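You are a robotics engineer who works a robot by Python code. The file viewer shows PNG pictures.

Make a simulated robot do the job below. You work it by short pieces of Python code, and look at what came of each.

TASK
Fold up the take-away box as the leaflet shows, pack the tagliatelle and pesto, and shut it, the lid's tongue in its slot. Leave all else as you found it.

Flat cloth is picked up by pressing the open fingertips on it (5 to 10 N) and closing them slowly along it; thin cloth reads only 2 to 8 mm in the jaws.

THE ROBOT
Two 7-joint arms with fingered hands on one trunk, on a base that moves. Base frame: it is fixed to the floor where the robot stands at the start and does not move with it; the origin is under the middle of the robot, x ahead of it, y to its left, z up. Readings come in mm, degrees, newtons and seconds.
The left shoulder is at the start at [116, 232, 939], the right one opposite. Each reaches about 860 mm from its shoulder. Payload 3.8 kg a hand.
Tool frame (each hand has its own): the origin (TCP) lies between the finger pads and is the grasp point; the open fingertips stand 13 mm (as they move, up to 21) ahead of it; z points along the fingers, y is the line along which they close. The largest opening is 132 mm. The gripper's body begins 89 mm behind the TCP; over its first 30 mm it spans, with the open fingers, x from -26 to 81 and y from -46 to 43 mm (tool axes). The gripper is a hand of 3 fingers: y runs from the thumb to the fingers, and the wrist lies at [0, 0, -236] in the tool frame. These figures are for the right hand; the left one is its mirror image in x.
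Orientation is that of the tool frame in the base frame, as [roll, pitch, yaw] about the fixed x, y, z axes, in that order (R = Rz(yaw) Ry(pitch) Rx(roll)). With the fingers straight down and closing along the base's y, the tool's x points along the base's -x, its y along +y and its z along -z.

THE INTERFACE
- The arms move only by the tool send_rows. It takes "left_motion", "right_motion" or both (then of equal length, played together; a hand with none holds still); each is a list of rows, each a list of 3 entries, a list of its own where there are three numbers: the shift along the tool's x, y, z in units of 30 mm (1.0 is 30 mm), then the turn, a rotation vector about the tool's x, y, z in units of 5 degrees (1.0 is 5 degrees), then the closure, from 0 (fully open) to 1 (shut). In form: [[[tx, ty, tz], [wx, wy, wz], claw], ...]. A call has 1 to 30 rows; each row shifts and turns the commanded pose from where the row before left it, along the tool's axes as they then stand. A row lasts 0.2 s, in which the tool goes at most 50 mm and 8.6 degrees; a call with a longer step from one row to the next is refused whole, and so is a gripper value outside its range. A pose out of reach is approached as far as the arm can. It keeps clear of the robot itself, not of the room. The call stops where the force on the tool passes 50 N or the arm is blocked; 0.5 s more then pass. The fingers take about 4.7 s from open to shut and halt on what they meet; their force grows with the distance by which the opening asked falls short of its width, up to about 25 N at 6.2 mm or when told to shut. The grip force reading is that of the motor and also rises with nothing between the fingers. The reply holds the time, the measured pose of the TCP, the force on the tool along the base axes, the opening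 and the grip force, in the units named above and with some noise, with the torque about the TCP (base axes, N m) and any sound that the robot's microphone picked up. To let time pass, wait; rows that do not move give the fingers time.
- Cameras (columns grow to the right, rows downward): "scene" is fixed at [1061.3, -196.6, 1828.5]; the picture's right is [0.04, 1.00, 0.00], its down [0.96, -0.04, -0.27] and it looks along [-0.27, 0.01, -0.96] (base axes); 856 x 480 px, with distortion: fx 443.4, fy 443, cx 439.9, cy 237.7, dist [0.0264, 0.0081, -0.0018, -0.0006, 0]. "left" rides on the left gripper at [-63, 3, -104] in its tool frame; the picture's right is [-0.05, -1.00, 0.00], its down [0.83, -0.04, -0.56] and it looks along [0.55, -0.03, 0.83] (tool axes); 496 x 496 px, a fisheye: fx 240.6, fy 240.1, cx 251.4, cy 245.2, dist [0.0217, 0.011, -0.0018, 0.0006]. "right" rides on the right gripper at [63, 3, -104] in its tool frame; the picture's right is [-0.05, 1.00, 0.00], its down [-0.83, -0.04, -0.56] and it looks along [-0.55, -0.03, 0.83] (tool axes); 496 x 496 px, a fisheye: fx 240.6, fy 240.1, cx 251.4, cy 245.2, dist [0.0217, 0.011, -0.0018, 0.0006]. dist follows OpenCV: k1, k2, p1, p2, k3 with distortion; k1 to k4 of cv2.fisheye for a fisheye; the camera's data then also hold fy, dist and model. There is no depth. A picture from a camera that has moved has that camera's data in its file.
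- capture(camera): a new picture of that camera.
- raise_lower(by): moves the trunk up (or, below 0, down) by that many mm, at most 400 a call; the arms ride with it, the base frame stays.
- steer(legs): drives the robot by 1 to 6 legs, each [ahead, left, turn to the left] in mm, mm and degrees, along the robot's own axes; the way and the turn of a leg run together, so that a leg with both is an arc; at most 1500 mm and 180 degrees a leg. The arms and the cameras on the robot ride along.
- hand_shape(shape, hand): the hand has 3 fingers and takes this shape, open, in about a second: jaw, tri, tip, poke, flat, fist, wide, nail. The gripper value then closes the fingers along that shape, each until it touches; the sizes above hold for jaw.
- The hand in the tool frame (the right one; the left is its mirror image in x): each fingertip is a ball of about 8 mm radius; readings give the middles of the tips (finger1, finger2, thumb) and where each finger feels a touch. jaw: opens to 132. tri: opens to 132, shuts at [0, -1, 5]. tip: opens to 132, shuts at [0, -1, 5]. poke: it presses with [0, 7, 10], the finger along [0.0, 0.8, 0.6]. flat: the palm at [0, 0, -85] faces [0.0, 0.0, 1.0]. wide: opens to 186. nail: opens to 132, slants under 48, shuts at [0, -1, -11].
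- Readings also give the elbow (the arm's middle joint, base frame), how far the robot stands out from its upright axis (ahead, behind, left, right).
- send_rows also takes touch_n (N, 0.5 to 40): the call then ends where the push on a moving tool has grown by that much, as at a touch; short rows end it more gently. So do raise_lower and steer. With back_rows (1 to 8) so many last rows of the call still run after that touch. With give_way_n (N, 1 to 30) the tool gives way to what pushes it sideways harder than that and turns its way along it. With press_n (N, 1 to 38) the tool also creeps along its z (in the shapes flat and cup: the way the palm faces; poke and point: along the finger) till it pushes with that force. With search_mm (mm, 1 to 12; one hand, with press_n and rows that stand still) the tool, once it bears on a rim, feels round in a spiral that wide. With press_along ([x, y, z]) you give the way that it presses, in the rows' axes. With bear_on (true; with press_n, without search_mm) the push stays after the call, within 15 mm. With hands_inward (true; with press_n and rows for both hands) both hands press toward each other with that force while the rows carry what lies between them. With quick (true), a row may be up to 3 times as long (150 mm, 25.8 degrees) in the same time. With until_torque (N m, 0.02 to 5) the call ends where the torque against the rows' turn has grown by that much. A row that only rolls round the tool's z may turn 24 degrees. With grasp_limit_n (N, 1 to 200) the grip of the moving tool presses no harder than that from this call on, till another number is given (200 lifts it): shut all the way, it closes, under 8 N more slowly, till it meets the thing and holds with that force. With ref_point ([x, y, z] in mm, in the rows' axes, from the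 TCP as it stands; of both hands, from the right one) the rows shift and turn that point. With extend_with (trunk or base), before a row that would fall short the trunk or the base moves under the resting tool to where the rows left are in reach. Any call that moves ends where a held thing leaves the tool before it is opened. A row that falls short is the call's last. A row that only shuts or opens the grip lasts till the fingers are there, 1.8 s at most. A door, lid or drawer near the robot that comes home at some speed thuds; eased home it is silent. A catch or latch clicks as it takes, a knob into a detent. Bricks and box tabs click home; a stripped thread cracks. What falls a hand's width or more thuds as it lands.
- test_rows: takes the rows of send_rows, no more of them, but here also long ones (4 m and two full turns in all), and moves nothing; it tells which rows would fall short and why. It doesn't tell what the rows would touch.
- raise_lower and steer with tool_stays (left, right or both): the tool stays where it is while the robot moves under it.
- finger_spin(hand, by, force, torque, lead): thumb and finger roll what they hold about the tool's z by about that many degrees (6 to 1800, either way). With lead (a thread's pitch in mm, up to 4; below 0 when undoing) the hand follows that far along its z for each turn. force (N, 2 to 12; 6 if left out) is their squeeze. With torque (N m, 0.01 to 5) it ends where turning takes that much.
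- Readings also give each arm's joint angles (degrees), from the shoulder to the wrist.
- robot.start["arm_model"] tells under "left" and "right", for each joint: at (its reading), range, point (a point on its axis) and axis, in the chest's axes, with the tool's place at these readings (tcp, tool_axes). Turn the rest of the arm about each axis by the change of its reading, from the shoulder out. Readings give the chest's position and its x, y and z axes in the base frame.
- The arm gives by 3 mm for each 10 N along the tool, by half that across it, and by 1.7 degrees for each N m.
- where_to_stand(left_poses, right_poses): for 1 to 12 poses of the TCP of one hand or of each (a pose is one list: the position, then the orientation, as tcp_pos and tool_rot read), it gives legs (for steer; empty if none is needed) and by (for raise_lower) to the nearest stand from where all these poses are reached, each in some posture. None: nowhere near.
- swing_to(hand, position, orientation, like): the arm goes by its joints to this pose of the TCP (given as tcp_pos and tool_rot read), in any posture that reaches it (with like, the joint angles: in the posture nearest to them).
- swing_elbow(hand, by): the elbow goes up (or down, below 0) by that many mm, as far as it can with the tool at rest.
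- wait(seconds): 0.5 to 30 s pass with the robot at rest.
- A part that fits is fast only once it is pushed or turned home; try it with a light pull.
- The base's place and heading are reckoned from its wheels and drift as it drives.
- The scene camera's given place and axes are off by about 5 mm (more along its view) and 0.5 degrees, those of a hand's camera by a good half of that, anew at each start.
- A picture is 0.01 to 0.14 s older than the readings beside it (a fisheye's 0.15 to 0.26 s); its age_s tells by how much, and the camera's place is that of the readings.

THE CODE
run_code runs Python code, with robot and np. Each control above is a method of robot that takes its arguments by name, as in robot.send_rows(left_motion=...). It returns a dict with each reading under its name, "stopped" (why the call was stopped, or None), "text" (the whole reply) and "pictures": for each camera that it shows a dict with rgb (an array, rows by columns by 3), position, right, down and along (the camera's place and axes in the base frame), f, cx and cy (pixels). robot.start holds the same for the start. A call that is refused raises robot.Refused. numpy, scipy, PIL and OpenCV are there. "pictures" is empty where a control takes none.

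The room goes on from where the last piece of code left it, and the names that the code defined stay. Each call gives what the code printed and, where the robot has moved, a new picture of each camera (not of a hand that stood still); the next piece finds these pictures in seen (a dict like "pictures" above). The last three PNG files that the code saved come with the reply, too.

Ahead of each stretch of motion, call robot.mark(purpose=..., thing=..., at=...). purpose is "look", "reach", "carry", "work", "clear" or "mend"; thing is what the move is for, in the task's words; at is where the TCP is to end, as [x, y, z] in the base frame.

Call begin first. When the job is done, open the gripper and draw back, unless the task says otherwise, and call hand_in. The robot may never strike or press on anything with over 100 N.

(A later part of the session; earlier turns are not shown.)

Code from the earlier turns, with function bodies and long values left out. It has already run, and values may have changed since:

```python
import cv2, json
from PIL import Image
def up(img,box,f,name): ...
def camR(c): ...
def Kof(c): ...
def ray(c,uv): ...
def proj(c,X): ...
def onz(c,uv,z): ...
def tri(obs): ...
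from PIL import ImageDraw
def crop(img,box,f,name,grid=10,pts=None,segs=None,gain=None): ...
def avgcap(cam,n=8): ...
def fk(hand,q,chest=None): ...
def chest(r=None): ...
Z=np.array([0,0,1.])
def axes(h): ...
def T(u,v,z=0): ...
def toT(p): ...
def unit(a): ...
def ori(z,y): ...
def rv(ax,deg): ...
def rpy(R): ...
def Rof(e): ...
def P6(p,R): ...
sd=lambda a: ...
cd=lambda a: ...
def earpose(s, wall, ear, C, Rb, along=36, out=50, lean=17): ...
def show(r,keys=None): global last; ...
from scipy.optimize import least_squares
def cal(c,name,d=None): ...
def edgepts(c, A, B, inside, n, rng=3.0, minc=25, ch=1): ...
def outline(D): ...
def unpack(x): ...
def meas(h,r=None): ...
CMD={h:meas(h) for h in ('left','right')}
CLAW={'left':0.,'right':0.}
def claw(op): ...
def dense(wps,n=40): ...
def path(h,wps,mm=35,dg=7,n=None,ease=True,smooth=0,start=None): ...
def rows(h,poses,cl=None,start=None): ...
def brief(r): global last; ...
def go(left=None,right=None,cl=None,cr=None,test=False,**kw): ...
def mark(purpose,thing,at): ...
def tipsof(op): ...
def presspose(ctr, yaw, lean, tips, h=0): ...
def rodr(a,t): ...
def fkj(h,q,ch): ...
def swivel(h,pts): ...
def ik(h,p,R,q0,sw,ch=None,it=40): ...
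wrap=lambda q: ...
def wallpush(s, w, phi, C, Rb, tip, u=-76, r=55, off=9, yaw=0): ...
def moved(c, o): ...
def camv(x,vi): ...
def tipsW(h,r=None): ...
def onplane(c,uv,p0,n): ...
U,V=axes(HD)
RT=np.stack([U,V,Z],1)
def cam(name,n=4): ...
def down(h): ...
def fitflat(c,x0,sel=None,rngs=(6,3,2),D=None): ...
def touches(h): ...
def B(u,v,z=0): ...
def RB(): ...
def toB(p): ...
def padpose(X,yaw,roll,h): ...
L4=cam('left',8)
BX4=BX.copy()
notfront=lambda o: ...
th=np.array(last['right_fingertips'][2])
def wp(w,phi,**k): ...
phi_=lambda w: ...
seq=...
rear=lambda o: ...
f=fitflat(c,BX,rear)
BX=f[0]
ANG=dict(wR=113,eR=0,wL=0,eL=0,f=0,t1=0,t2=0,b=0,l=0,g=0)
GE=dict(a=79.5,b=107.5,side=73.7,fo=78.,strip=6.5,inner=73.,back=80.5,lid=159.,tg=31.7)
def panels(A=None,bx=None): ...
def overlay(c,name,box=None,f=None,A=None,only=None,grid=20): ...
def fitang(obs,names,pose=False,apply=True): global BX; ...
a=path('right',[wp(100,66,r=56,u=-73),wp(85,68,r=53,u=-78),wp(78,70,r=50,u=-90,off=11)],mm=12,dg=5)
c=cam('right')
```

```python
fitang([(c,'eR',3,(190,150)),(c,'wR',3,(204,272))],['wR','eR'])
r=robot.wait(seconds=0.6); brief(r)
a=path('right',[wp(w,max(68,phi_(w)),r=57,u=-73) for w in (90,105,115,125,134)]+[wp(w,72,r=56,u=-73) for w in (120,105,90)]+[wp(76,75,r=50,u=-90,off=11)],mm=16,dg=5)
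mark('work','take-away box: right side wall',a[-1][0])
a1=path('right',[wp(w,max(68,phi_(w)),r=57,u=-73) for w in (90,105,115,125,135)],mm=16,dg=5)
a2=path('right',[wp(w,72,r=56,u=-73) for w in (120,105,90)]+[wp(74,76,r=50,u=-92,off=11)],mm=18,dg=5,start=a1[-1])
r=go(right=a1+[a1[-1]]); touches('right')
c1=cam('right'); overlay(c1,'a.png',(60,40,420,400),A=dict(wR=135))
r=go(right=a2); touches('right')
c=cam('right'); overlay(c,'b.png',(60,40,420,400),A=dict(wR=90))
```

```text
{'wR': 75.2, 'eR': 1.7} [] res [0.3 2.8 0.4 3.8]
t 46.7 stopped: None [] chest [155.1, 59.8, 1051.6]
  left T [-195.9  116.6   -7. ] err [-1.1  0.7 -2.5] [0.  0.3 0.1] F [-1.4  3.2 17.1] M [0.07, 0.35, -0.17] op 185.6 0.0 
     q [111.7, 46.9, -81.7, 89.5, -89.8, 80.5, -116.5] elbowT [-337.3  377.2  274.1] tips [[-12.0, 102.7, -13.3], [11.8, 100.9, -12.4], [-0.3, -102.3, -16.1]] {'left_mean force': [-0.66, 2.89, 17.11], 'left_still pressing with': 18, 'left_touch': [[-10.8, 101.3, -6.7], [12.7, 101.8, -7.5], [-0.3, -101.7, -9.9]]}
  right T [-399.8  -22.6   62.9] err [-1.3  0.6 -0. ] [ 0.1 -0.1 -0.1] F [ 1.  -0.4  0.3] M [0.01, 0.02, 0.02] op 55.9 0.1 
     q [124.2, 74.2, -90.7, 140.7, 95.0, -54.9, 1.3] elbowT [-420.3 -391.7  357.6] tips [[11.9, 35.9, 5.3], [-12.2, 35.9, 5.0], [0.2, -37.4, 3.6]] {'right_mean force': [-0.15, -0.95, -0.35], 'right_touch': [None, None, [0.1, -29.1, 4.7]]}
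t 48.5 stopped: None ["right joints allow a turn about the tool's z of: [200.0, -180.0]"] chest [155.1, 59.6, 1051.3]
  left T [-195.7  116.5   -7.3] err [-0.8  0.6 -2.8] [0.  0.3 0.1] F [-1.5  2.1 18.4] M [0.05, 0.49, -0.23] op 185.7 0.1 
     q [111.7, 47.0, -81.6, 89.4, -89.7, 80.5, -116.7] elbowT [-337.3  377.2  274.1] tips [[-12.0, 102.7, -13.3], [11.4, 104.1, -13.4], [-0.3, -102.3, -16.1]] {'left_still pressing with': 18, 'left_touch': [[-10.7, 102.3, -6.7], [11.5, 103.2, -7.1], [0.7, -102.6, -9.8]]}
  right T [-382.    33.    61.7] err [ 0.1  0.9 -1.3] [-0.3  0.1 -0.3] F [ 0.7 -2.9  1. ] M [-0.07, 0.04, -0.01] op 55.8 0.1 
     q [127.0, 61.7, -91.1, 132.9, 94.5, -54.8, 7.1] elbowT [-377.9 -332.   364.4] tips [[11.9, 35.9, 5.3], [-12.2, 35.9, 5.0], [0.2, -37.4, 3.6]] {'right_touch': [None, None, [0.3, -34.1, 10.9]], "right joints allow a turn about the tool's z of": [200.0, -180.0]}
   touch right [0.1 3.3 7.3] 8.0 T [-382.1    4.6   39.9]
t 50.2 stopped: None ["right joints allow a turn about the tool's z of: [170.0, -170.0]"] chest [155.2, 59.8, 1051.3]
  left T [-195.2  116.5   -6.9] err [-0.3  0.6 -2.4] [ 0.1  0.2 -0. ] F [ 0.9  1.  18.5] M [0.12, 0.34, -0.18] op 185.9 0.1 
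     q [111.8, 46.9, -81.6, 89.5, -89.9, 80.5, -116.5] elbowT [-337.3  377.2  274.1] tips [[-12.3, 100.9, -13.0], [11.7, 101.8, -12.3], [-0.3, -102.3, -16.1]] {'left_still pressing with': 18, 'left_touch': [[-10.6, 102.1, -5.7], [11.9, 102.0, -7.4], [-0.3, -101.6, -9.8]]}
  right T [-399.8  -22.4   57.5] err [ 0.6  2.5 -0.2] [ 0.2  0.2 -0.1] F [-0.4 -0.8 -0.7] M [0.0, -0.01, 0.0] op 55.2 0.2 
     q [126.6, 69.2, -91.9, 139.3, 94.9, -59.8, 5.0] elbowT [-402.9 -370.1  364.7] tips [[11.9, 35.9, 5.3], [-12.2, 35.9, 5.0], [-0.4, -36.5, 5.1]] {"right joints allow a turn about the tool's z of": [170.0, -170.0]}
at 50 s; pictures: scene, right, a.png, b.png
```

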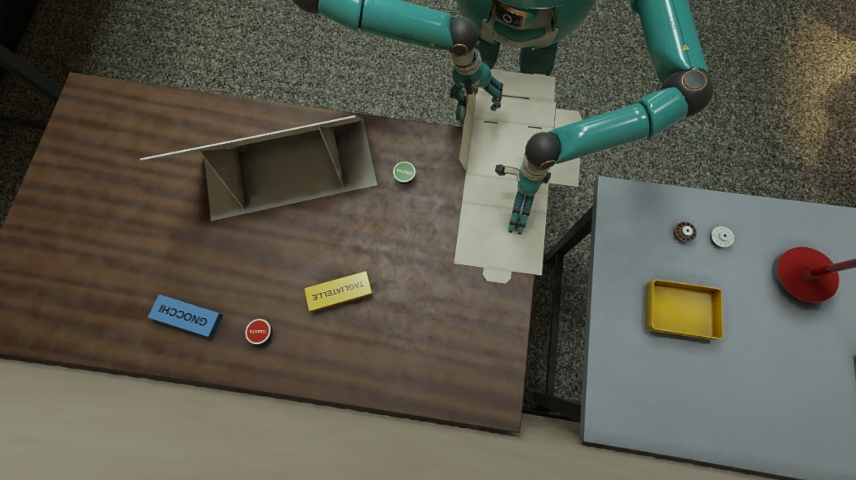

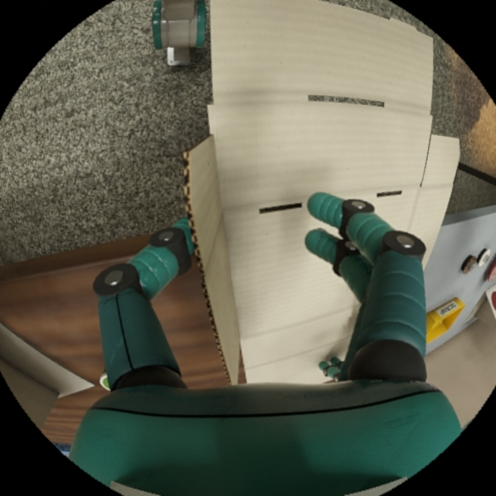

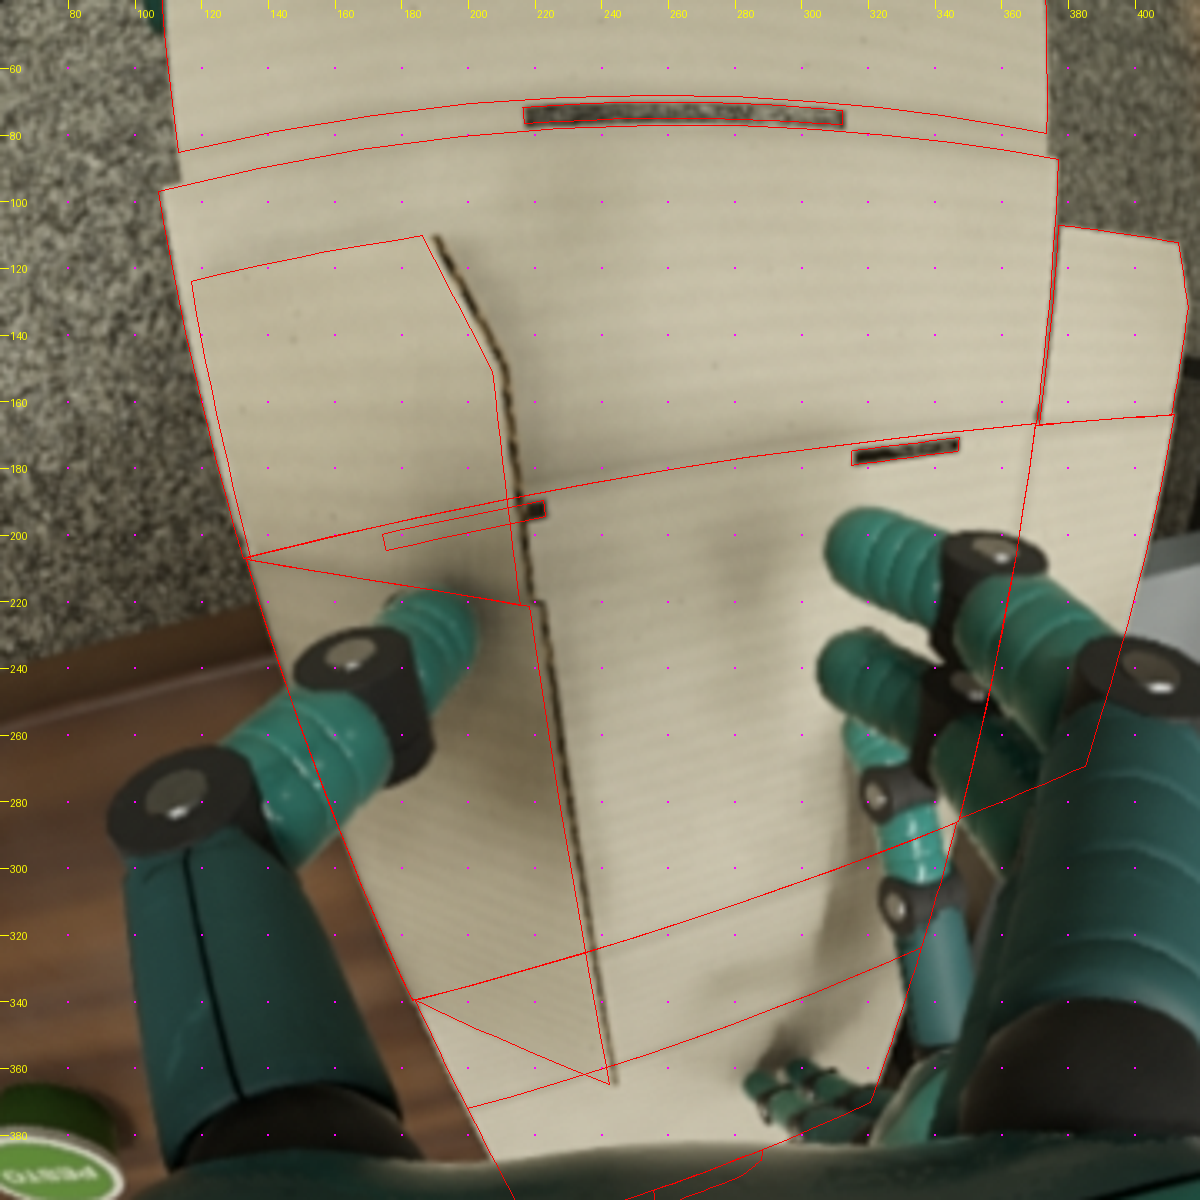

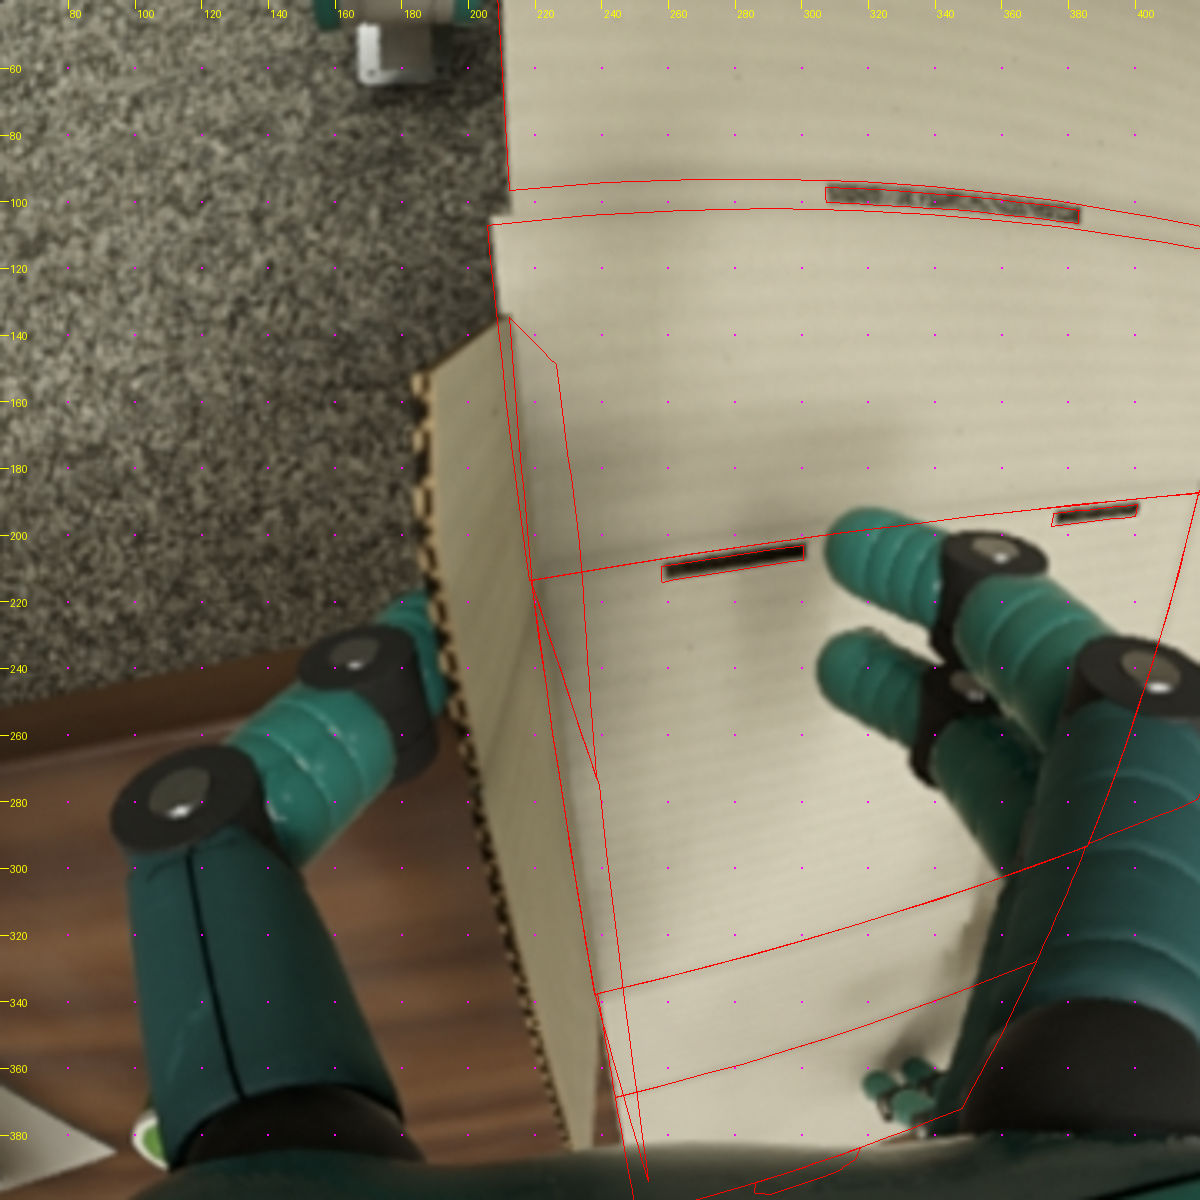

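```python
fitang([(c,'eR',3,(186,151)),(c,'wR',3,(202,277))],['wR','eR'])
a1=path('right',[wp(w,76,r=57,u=-73) for w in (90,105,120,135,148,158,165)],mm=16,dg=5)
mark('work','take-away box: right side wall',a1[-1][0])
r=go(right=a1+[a1[-1]]*4); touches('right')
c1=cam('right'); overlay(c1,'a.png',(60,40,420,400),A=dict(wR=165))
a2=path('right',[wp(w,78,r=56,u=-73) for w in (150,135,120,105,90)]+[wp(74,80,r=48,u=-94,off=11)],mm=22,dg=5)
r=go(right=a2); touches('right')
c=cam('right'); overlay(c,'b.png',(60,40,420,400),A=dict(wR=90))
```

```text
{'wR': 75.3, 'eR': 0.2} [] res [0.3 2.7 0.1 2.5]
t 53.1 stopped: None ["right joints allow a turn about the tool's z of: [160.0, -180.0]"] chest [153.2, 58.8, 1051.5]
  left T [-195.6  116.5   -7. ] err [-0.7  0.7 -2.5] [ 0.2  0.3 -0.1] F [ 1.4  3.7 19.2] M [0.09, 0.43, -0.26] op 185.8 0.1 
     q [111.7, 47.0, -81.6, 89.3, -89.8, 80.5, -116.8] elbowT [-338.1  377.4  271.7] tips [[-12.2, 102.9, -12.5], [11.7, 101.8, -12.3], [-0.3, -102.3, -16.1]] {'left_mean force': [2.63, 2.96, 18.24], 'left_still pressing with': 18, 'left_touch': [[-10.9, 102.4, -6.8], [11.8, 102.7, -6.7], [0.1, -101.6, -10.1]]}
  right T [-381.    46.2   47.2] err [ 1.3 -6.2 11.1] [-3.  -0.3 -0.3] F [  0.4 -19.7  31.5] M [-1.69, 0.33, 0.03] op 60.0 0.0 
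     q [129.2, 51.9, -92.4, 127.7, 94.6, -62.0, 11.4] elbowT [-355.1 -284.1  364.2] tips [[11.9, 35.9, 5.3], [-12.2, 35.9, 5.0], [-0.1, -41.7, 3.6]] {'right_mean force': [-2.9, -15.94, 30.47], 'right_touch': [None, None, [1.3, -44.8, 13.0]], "right joints allow a turn about the tool's z of": [160.0, -180.0]}
   touch right [ 1.4 -3.1  9.4] 10.0 T [-381.9    4.7   25.9]
t 54.8 stopped: None ["right joints allow a turn about the tool's z of: [160.0, -180.0]"] chest [155.3, 59.8, 1052.0]
  left T [-195.3  116.8   -8. ] err [-0.5  0.9 -3.5] [ 0.1  0.4 -0.3] F [-1.6  5.1 19. ] M [0.08, 0.34, -0.38] op 185.9 0.1 
     q [111.8, 47.0, -81.6, 89.4, -89.7, 80.7, -117.1] elbowT [-336.6  377.7  269.6] tips [[-12.2, 102.9, -12.5], [11.3, 102.7, -12.9], [-0.3, -102.3, -16.1]] {'left_still pressing with': 18, 'left_touch': [[-10.9, 103.2, -7.3], [12.0, 104.0, -6.8], [0.9, -101.8, -9.9]]}
  right T [-401.7  -22.7   54.6] err [0.8 0.9 1.3] [ 0.  -0.1 -0.1] F [ 0.8 -0.5  0.4] M [0.0, 0.0, 0.0] op 55.1 0.0 
     q [129.9, 65.3, -94.3, 138.2, 95.3, -62.2, 7.8] elbowT [-388.3 -349.9  373.7] tips [[11.9, 35.9, 5.3], [-12.2, 35.9, 5.0], [-0.3, -35.8, 4.1]] {"right joints allow a turn about the tool's z of": [160.0, -180.0]}
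at 55 s; pictures: scene, right, a.png, b.png
```

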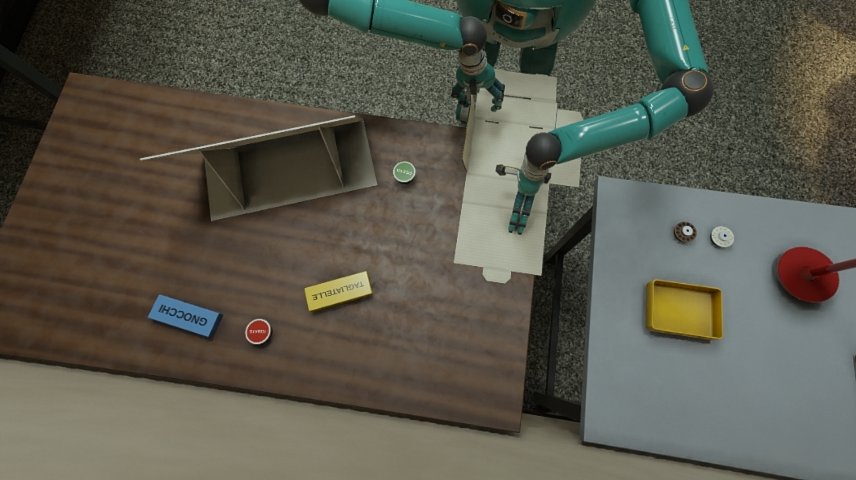

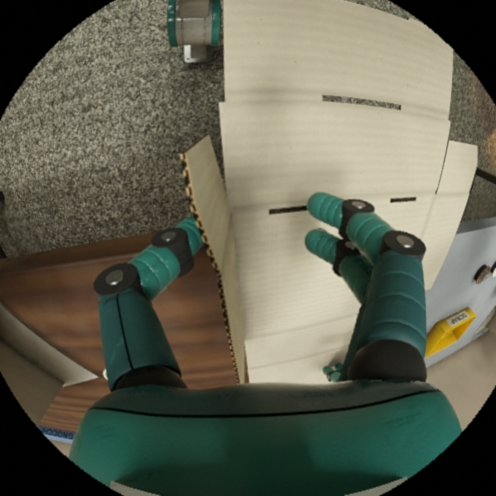

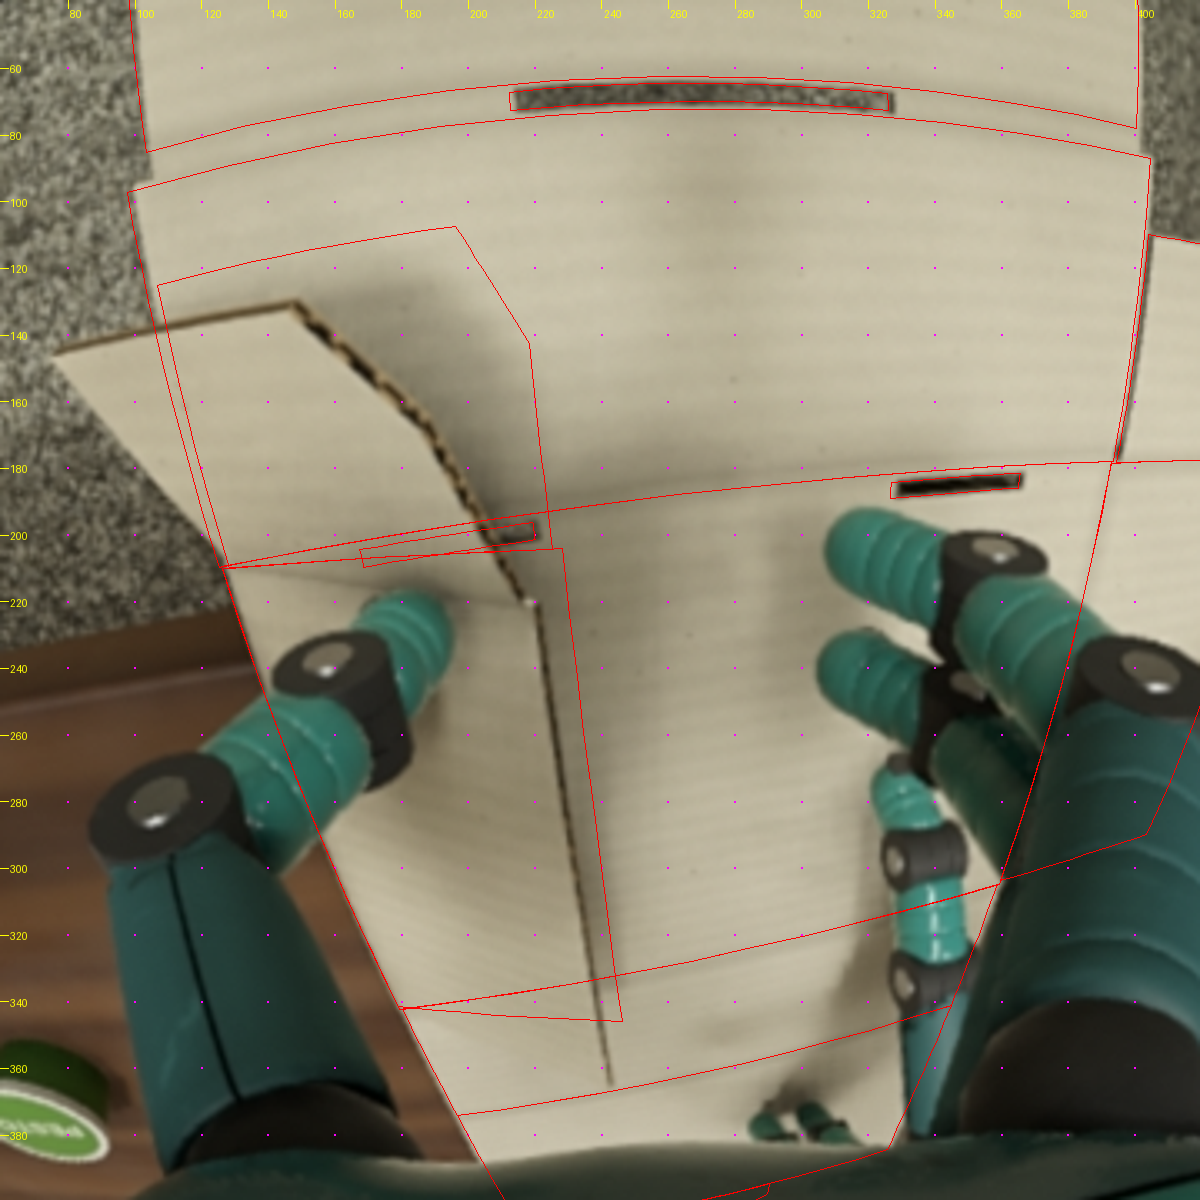

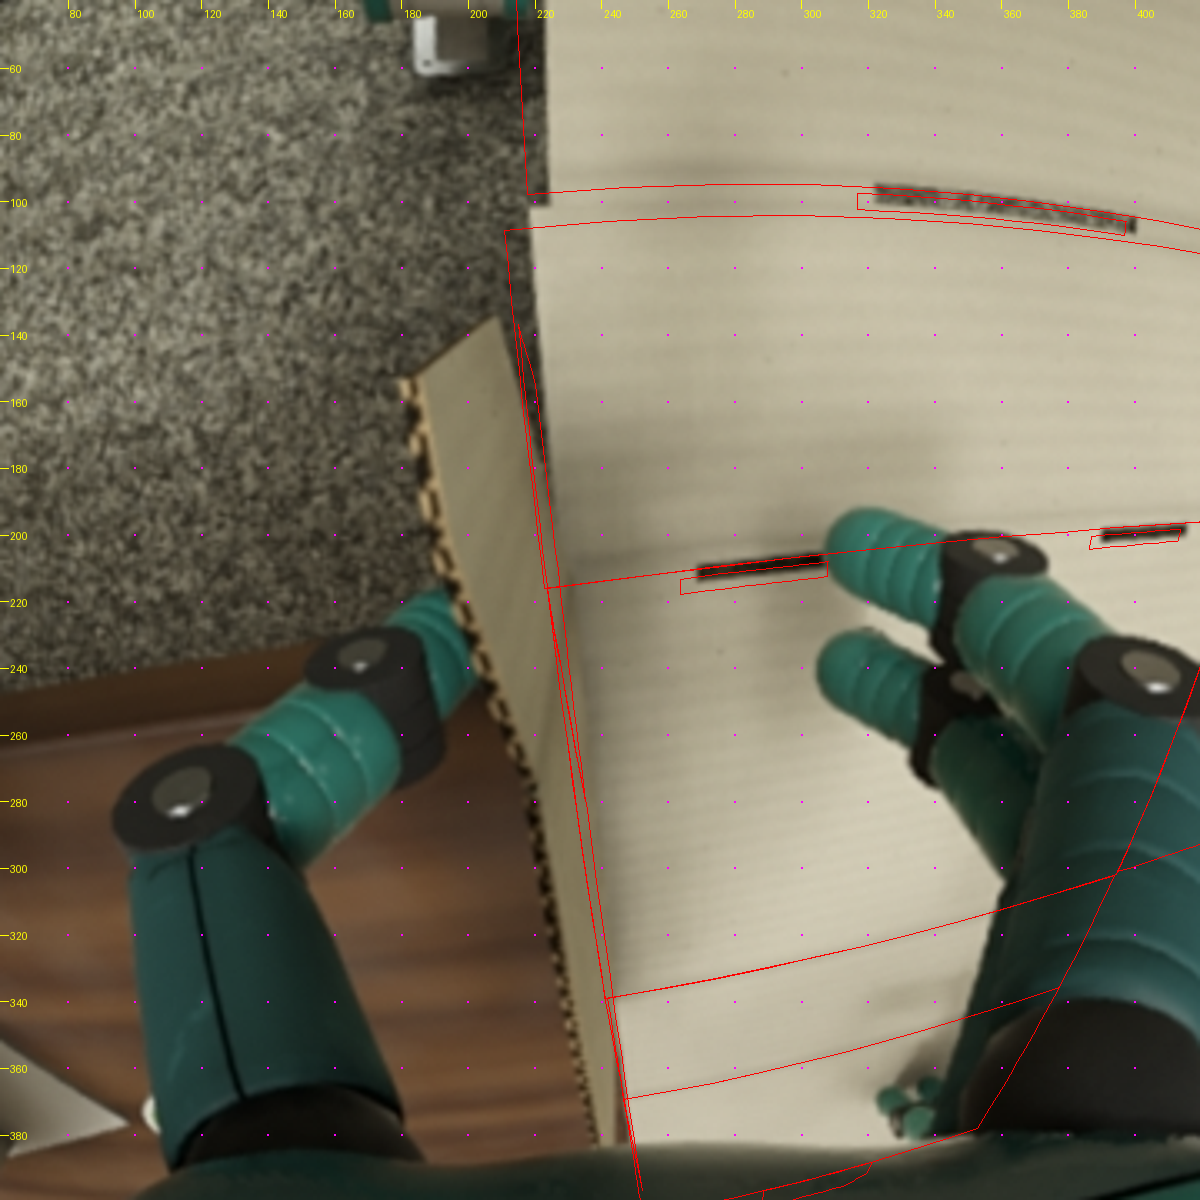

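```python
cs=cam('scene'); f=fitflat(cs,BX,rear); print(f); BX=f[0]
ANG.update(wR=83,eR=-16)
fitang([(c,'eR',3,(182,153)),(c,'wR',3,(217.5,274)),(c,'eR',4,(207,135))],['wR','eR'])
def earpush(s,e,w,yaw,phi,tip,r=45,h=30,off=8.5):
    # tip centre on the ear's outer face
    X=rv([0,1,0],e)@np.array([-r,s*h,-off])+[-79,0,0]; X=rv([1,0,0],s*w)@X+[0,s*107.5,0]
    R=RB()@rv(Z,yaw)@rv([1,0,0],-s*(90-phi))@ori([0,0,-1],[0,1,0])
    return B(*X)-R@tip,R
def ep(e,**k): return earpush(-1,e,np.interp(e,[0,45,90,145],[83,86,83,79]),-0.66*max(e,0),np.interp(e,[-20,50],[80,90]),th,**k)
a=path('right',[ep(-20,off=13,r=40,h=34)]+[ep(e) for e in range(0,141,10)],mm=14,dg=7)
go(right=a,test=True)
mark('work','take-away box: right ear',a[-1][0])
r=go(right=a); touches('right')
c=cam('right'); overlay(c,'a.png',(40,40,440,400),A=dict(wR=79,eR=140))
```

```text
(array([-309.8,   75.2,    0.1]), 66, 0.09)
{'wR': 80.4, 'eR': -8.2} [] res [ 1.7  4.  -1.   7.8 -0.5  1.7]
18 every row is in reach
right fingertips at the last pose, as now bent (base frame): [[550.0, -64.0, 817.0], [544.0, -87.0, 817.0], [477.0, -58.0, 818.0]]
t 58.9 stopped: None ["right joints allow a turn about the tool's z of: [110.0, -260.0]"] chest [154.8, 59.4, 1051.2]
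  left T [-194.8  116.8   -7.5] err [ 0.   0.9 -3. ] [ 0.1  0.2 -0.3] F [ 1.4  3.5 16.5] M [0.06, 0.34, -0.38] op 185.9 0.0 
     q [111.7, 47.0, -81.6, 89.4, -89.8, 80.6, -117.0] elbowT [-336.5  381.2  273.4] tips [[-11.7, 101.8, -12.3], [11.6, 101.2, -12.7], [-0.3, -102.3, -16.1]] {'left_still pressing with': 18, 'left_touch': [[-11.5, 101.7, -6.1], [12.3, 102.0, -6.9], [0.4, -102.0, -8.6]]}
  right T [-321.2   -3.5   41.2] err [1.  1.2 1.5] [ 0.3  0.3 -0.4] F [-0.5  0.5  0.7] M [-0.01, -0.01, -0.01] op 55.7 0.2 
     q [133.7, 52.1, -100.5, 116.6, 102.2, -67.7, 90.0] elbowT [-361.6 -281.6  384.8] tips [[11.9, 35.9, 5.3], [-12.2, 35.9, 5.0], [0.1, -36.8, 4.3]] {'right_touch': [None, None, [-6.5, -30.8, 4.9]], "right joints allow a turn about the tool's z of": [110.0, -260.0]}
   touch right [-6.6  6.   0.6] 8.9 T [-352.3   -8.4   36.4]
at 59 s; pictures: scene, right, a.png
```

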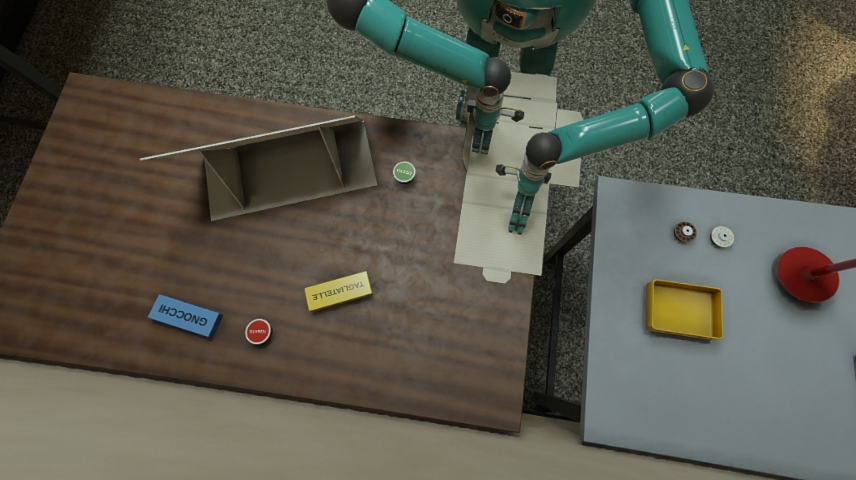

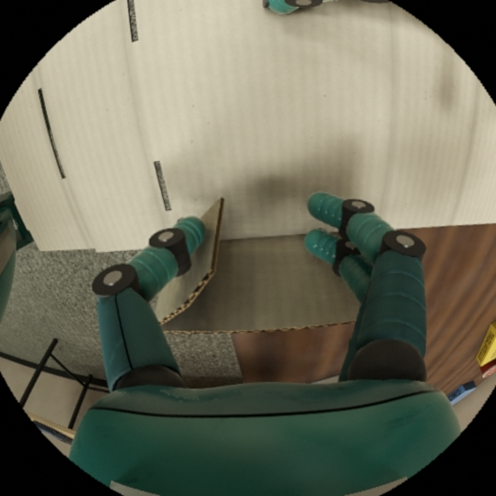

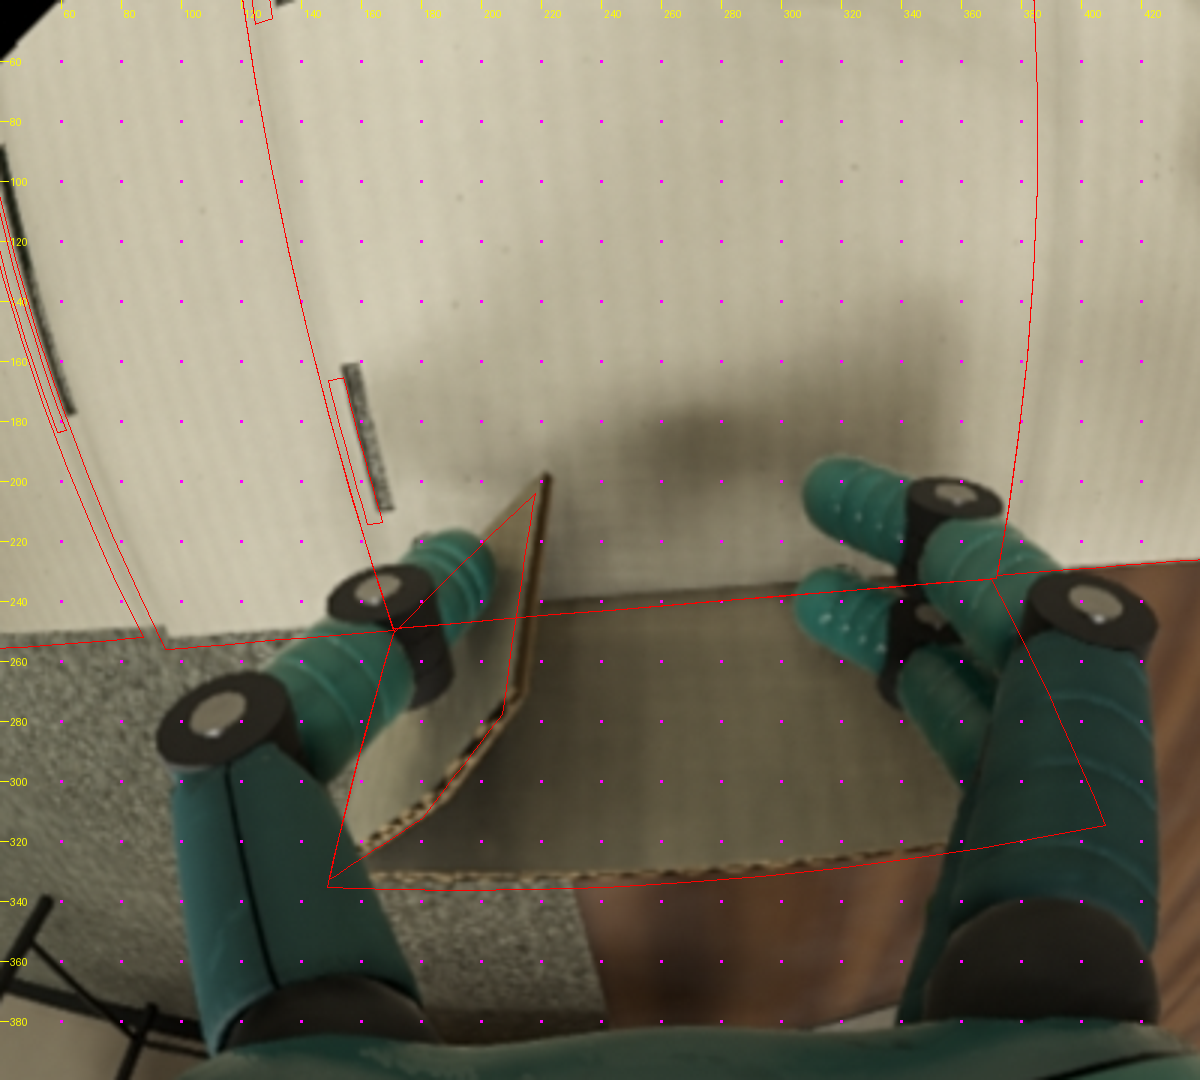

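```python
ANG.update(wR=80,eR=140)
fitang([(c,'sR',0,(153.5,161.5)),(c,'sR',2,(171,209.5)),(c,'slot',0,(64.5,177)),(c,'eR',4,(222,198)),(c,'eR',3,(213,272)),(c,'base',1,(379,228))],['wR','eR'],pose=True,apply=False)
a=path('right',[ep(147),ep(130,h=36),ep(110,h=46),ep(90,h=60),ep(80,h=75)],mm=14,dg=7)
Rk=ep(147)[1]; seq=[ep(147)]
for e,h in ((130,34),(110,42),(92,56),(84,72),(84,92)):
    pp,RR=ep(e,h=h); seq.append((pp+RR@th-Rk@th,Rk))
a=[seq[0],seq[0]]+path('right',seq[1:],mm=18,start=seq[0])
mark('work','take-away box: right ear',a[-1][0])
r=go(right=a); touches('right')
c=cam('right'); overlay(c,'a.png',(40,40,440,400),A=dict(wR=82,eR=80))
```

```text
{'wR': 78.3, 'eR': 138.5} [-305.3   78.5    0.2] res [ 0.3 -0.8  0.8 -0.5 -0.4  1.2  0.3 -0.4 -0.   0.1 -1.3  0.2]
t 61.1 stopped: None ["right joints allow a turn about the tool's z of: [90.0, -270.0]"] chest [154.7, 59.4, 1051.2]
  left T [-195.1  116.7   -7.6] err [-0.3  0.9 -3.1] [ 0.1  0.2 -0.3] F [ 0.4  3.3 18.4] M [0.06, 0.33, -0.37] op 184.8 0.1 
     q [111.7, 47.0, -81.6, 89.5, -89.9, 80.6, -116.9] elbowT [-336.5  381.2  273.4] tips [[-11.7, 101.8, -12.3], [11.6, 101.2, -12.7], [-0.3, -102.3, -16.1]] {'left_still pressing with': 18, 'left_touch': [[-10.6, 102.4, -6.0], [12.3, 102.2, -6.8], [-0.8, -101.9, -10.0]]}
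  right T [-362.8   -1.6   99.9] err [ 1.8  2.5 -0.2] [ 0.   0.2 -0.2] F [-0.4  0.  -0.1] M [-0.01, 0.01, 0.03] op 55.8 0.0 
     q [139.9, 55.3, -95.3, 123.7, 108.7, -72.4, 99.3] elbowT [-377.9 -290.9  415.1] tips [[11.9, 35.9, 5.3], [-12.2, 35.9, 5.0], [0.1, -36.8, 4.3]] {"right joints allow a turn about the tool's z of": [90.0, -270.0]}
at 61 s; pictures: scene, right, a.png
```

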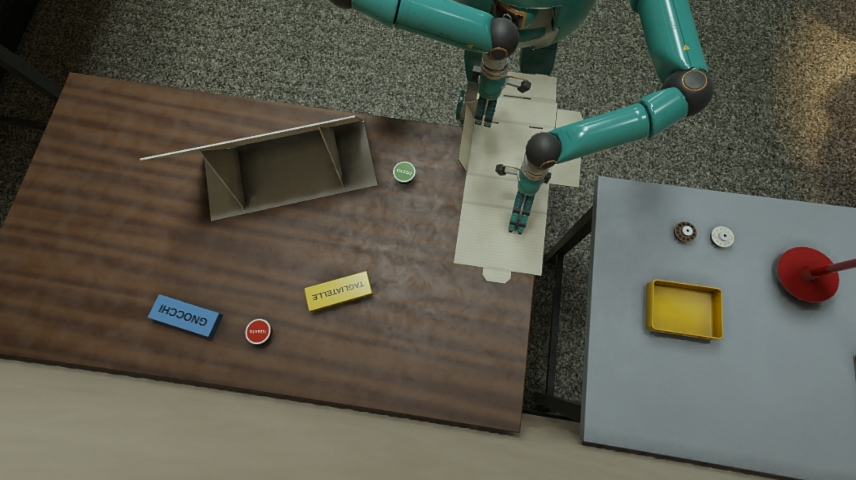

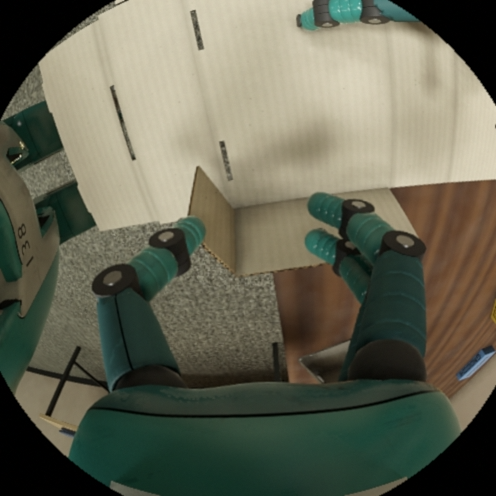

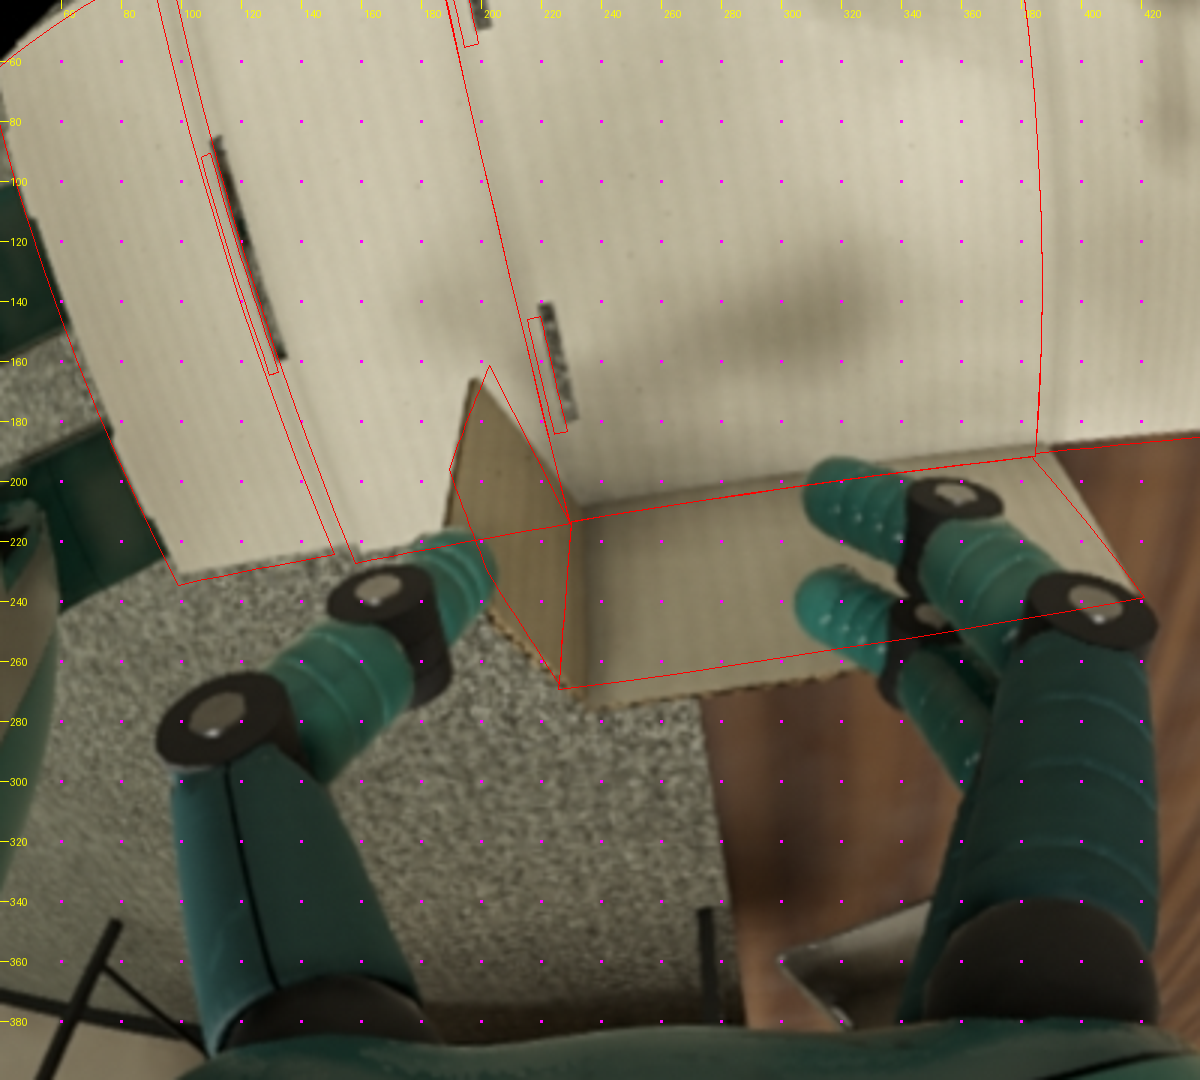

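```python
PICS={'R6':c}
fitang([(c,'sR',0,(219,141.5)),(c,'sR',2,(232.3,179.3)),(c,'slot',0,(135.5,158.5)),(c,'slot',3,(113.5,85)),(c,'eR',4,(197.5,166)),(c,'wR',3,(234,276)),(c,'base',1,(391,188))],['wR','eR'],pose=True,apply=False)
p,R=CMD['left']
pp=p+Z*75+V*90-U*25
a=[(p+Z*12,R),(p+Z*30,R)]+path('left',[(pp,rv(Z,25)@R)],mm=35,start=(p+Z*30,R))
mark('clear','take-away box',pp)
r=go(left=a)
r=robot.hand_shape(shape='jaw',hand='left'); brief(r); CMD['left']=meas('left'); CLAW['left']=0.
cs=cam('scene'); f=fitflat(cs,BX,rear); print(f); BX=f[0]
```

```text
{'wR': 71.6, 'eR': 72.7} [-305.1   78.6    0. ] res [ 0.6 -0.4  0.5 -0.3 -0.1  0.3 -0.5  0.1  0.   0.   0.9 -0.4 -2.2  0.2]
t 63.0 stopped: None ["left joints allow a turn about the tool's z of: [70.0, -260.0]"] chest [156.4, 59.3, 1052.9]
  left T [-223.1  205.    60.7] err [-3.2 -0.9 -9.8] [0.3 0.1 0.4] F [ 0.1 -0.3  0.5] M [-0.05, 0.01, -0.02] op 185.8 0.1 
     q [113.8, 64.7, -77.6, 104.1, -84.9, 85.7, -93.6] elbowT [-375.2  463.2  314.3] tips [[-12.4, 103.7, -12.8], [11.6, 101.2, -12.7], [-0.3, -102.3, -16.1]] {"left joints allow a turn about the tool's z of": [70.0, -260.0]}
  right T [-361.8   -2.8  100. ] err [ 2.9  1.3 -0.1] [ 0.   0.2 -0.2] F [1.2 0.7 0.2] M [0.01, -0.01, 0.0] op 55.8 0.0 
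     q [139.9, 55.3, -95.3, 123.6, 108.7, -72.4, 99.3] elbowT [-377.9 -290.9  415.1] tips [[11.9, 35.9, 5.3], [-12.2, 35.9, 5.0], [0.1, -36.8, 4.3]] {}
t 63.9 stopped: None [] chest [156.4, 59.4, 1052.9]
  left T [-222.9  204.9   60.3] err [ -3.   -0.9 -10.2] [0.3 0.1 0.2] F [ 0.5 -0.8  0.3] M [0.0, 0.02, 0.02] op 131.5 0.0 
     q [113.8, 64.7, -77.6, 104.0, -84.9, 85.7, -93.7] elbowT [-375.2  463.2  314.3] tips [[-11.7, 73.6, 5.4], [12.0, 75.3, 4.6], [0.1, -76.1, 3.4]] {}
  right T [-361.8   -2.6  100. ] err [ 2.8  1.5 -0.1] [ 0.   0.2 -0.1] F [ 0.6  1.5 -1. ] M [-0.01, -0.01, 0.0] op 55.8 0.0 
     q [139.9, 55.2, -95.3, 123.6, 108.7, -72.4, 99.3] elbowT [-376.9 -288.5  417.6] tips [[11.9, 35.9, 5.3], [-12.2, 35.9, 5.0], [0.1, -36.8, 4.3]] {}
(array([-309.3,   73.3,    0.3]), 66, 0.08)
at 64 s; pictures: scene, left
```

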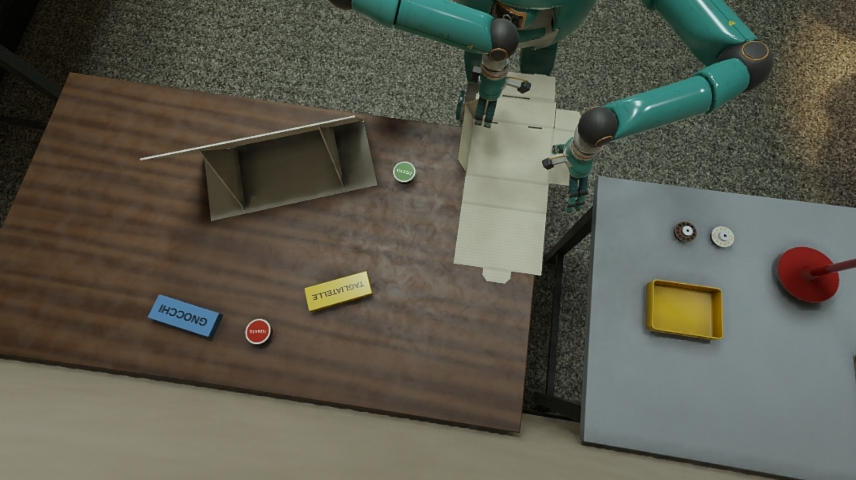

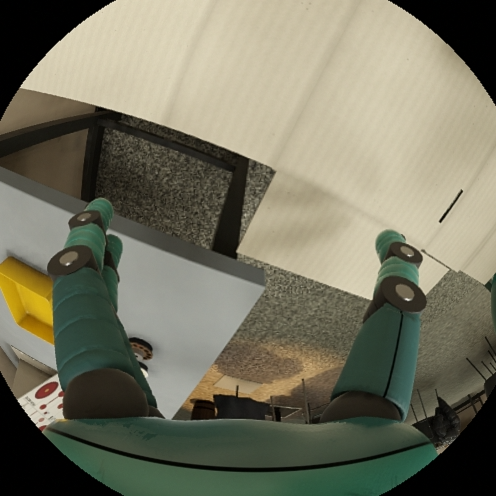

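```python
PICS['L6']=cam('left',6)
def rectify(c,O,A1,A2,r1,r2,res,name=None,gain=None,tick=10):
    a=np.arange(r1[0],r1[1],res); b=np.arange(r2[0],r2[1],res)
    G=O+a[None,:,None]*A1+b[:,None,None]*A2; uv=proj(c,G.reshape(-1,3)).reshape(len(b),len(a),2).astype(np.float32)
    im=cv2.remap(c['rgb'],uv[...,0],uv[...,1],cv2.INTER_CUBIC).astype(float)
    if name:
        o=im if gain is None else np.clip((im-gain[0])*255/(gain[1]-gain[0]),0,255)
        o=Image.fromarray(o.astype(np.uint8)); d=ImageDraw.Draw(o)
        for t in range(int(np.ceil(r1[0]/tick))*tick,int(r1[1]),tick):
            X=(t-r1[0])/res; d.line([(X,0),(X,8)],fill=(255,0,0)); d.text((X+2,8),str(t),fill=(255,0,0))
            for s in range(int(np.ceil(r2[0]/tick))*tick,int(r2[1]),tick):
                Y=(s-r2[0])/res; d.point((X,Y),fill=(255,0,255)); d.point((X+1,Y),fill=(255,0,255))
        for s in range(int(np.ceil(r2[0]/tick))*tick,int(r2[1]),tick):
            Y=(s-r2[0])/res; d.line([(0,Y),(8,Y)],fill=(255,0,0)); d.text((10,Y-5),str(s),fill=(255,0,0))
        o.save(name)
    return a,b,im
Rb4=RT@rv(Z,BX4[2])
a,b,im=rectify(L4,T(BX4[0],BX4[1],1),Rb4[:,0],Rb4[:,1],(-255,-40),(-195,50),.18,'a.png',gain=(120,225))
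```

```text
at 64 s; pictures: a.png
```

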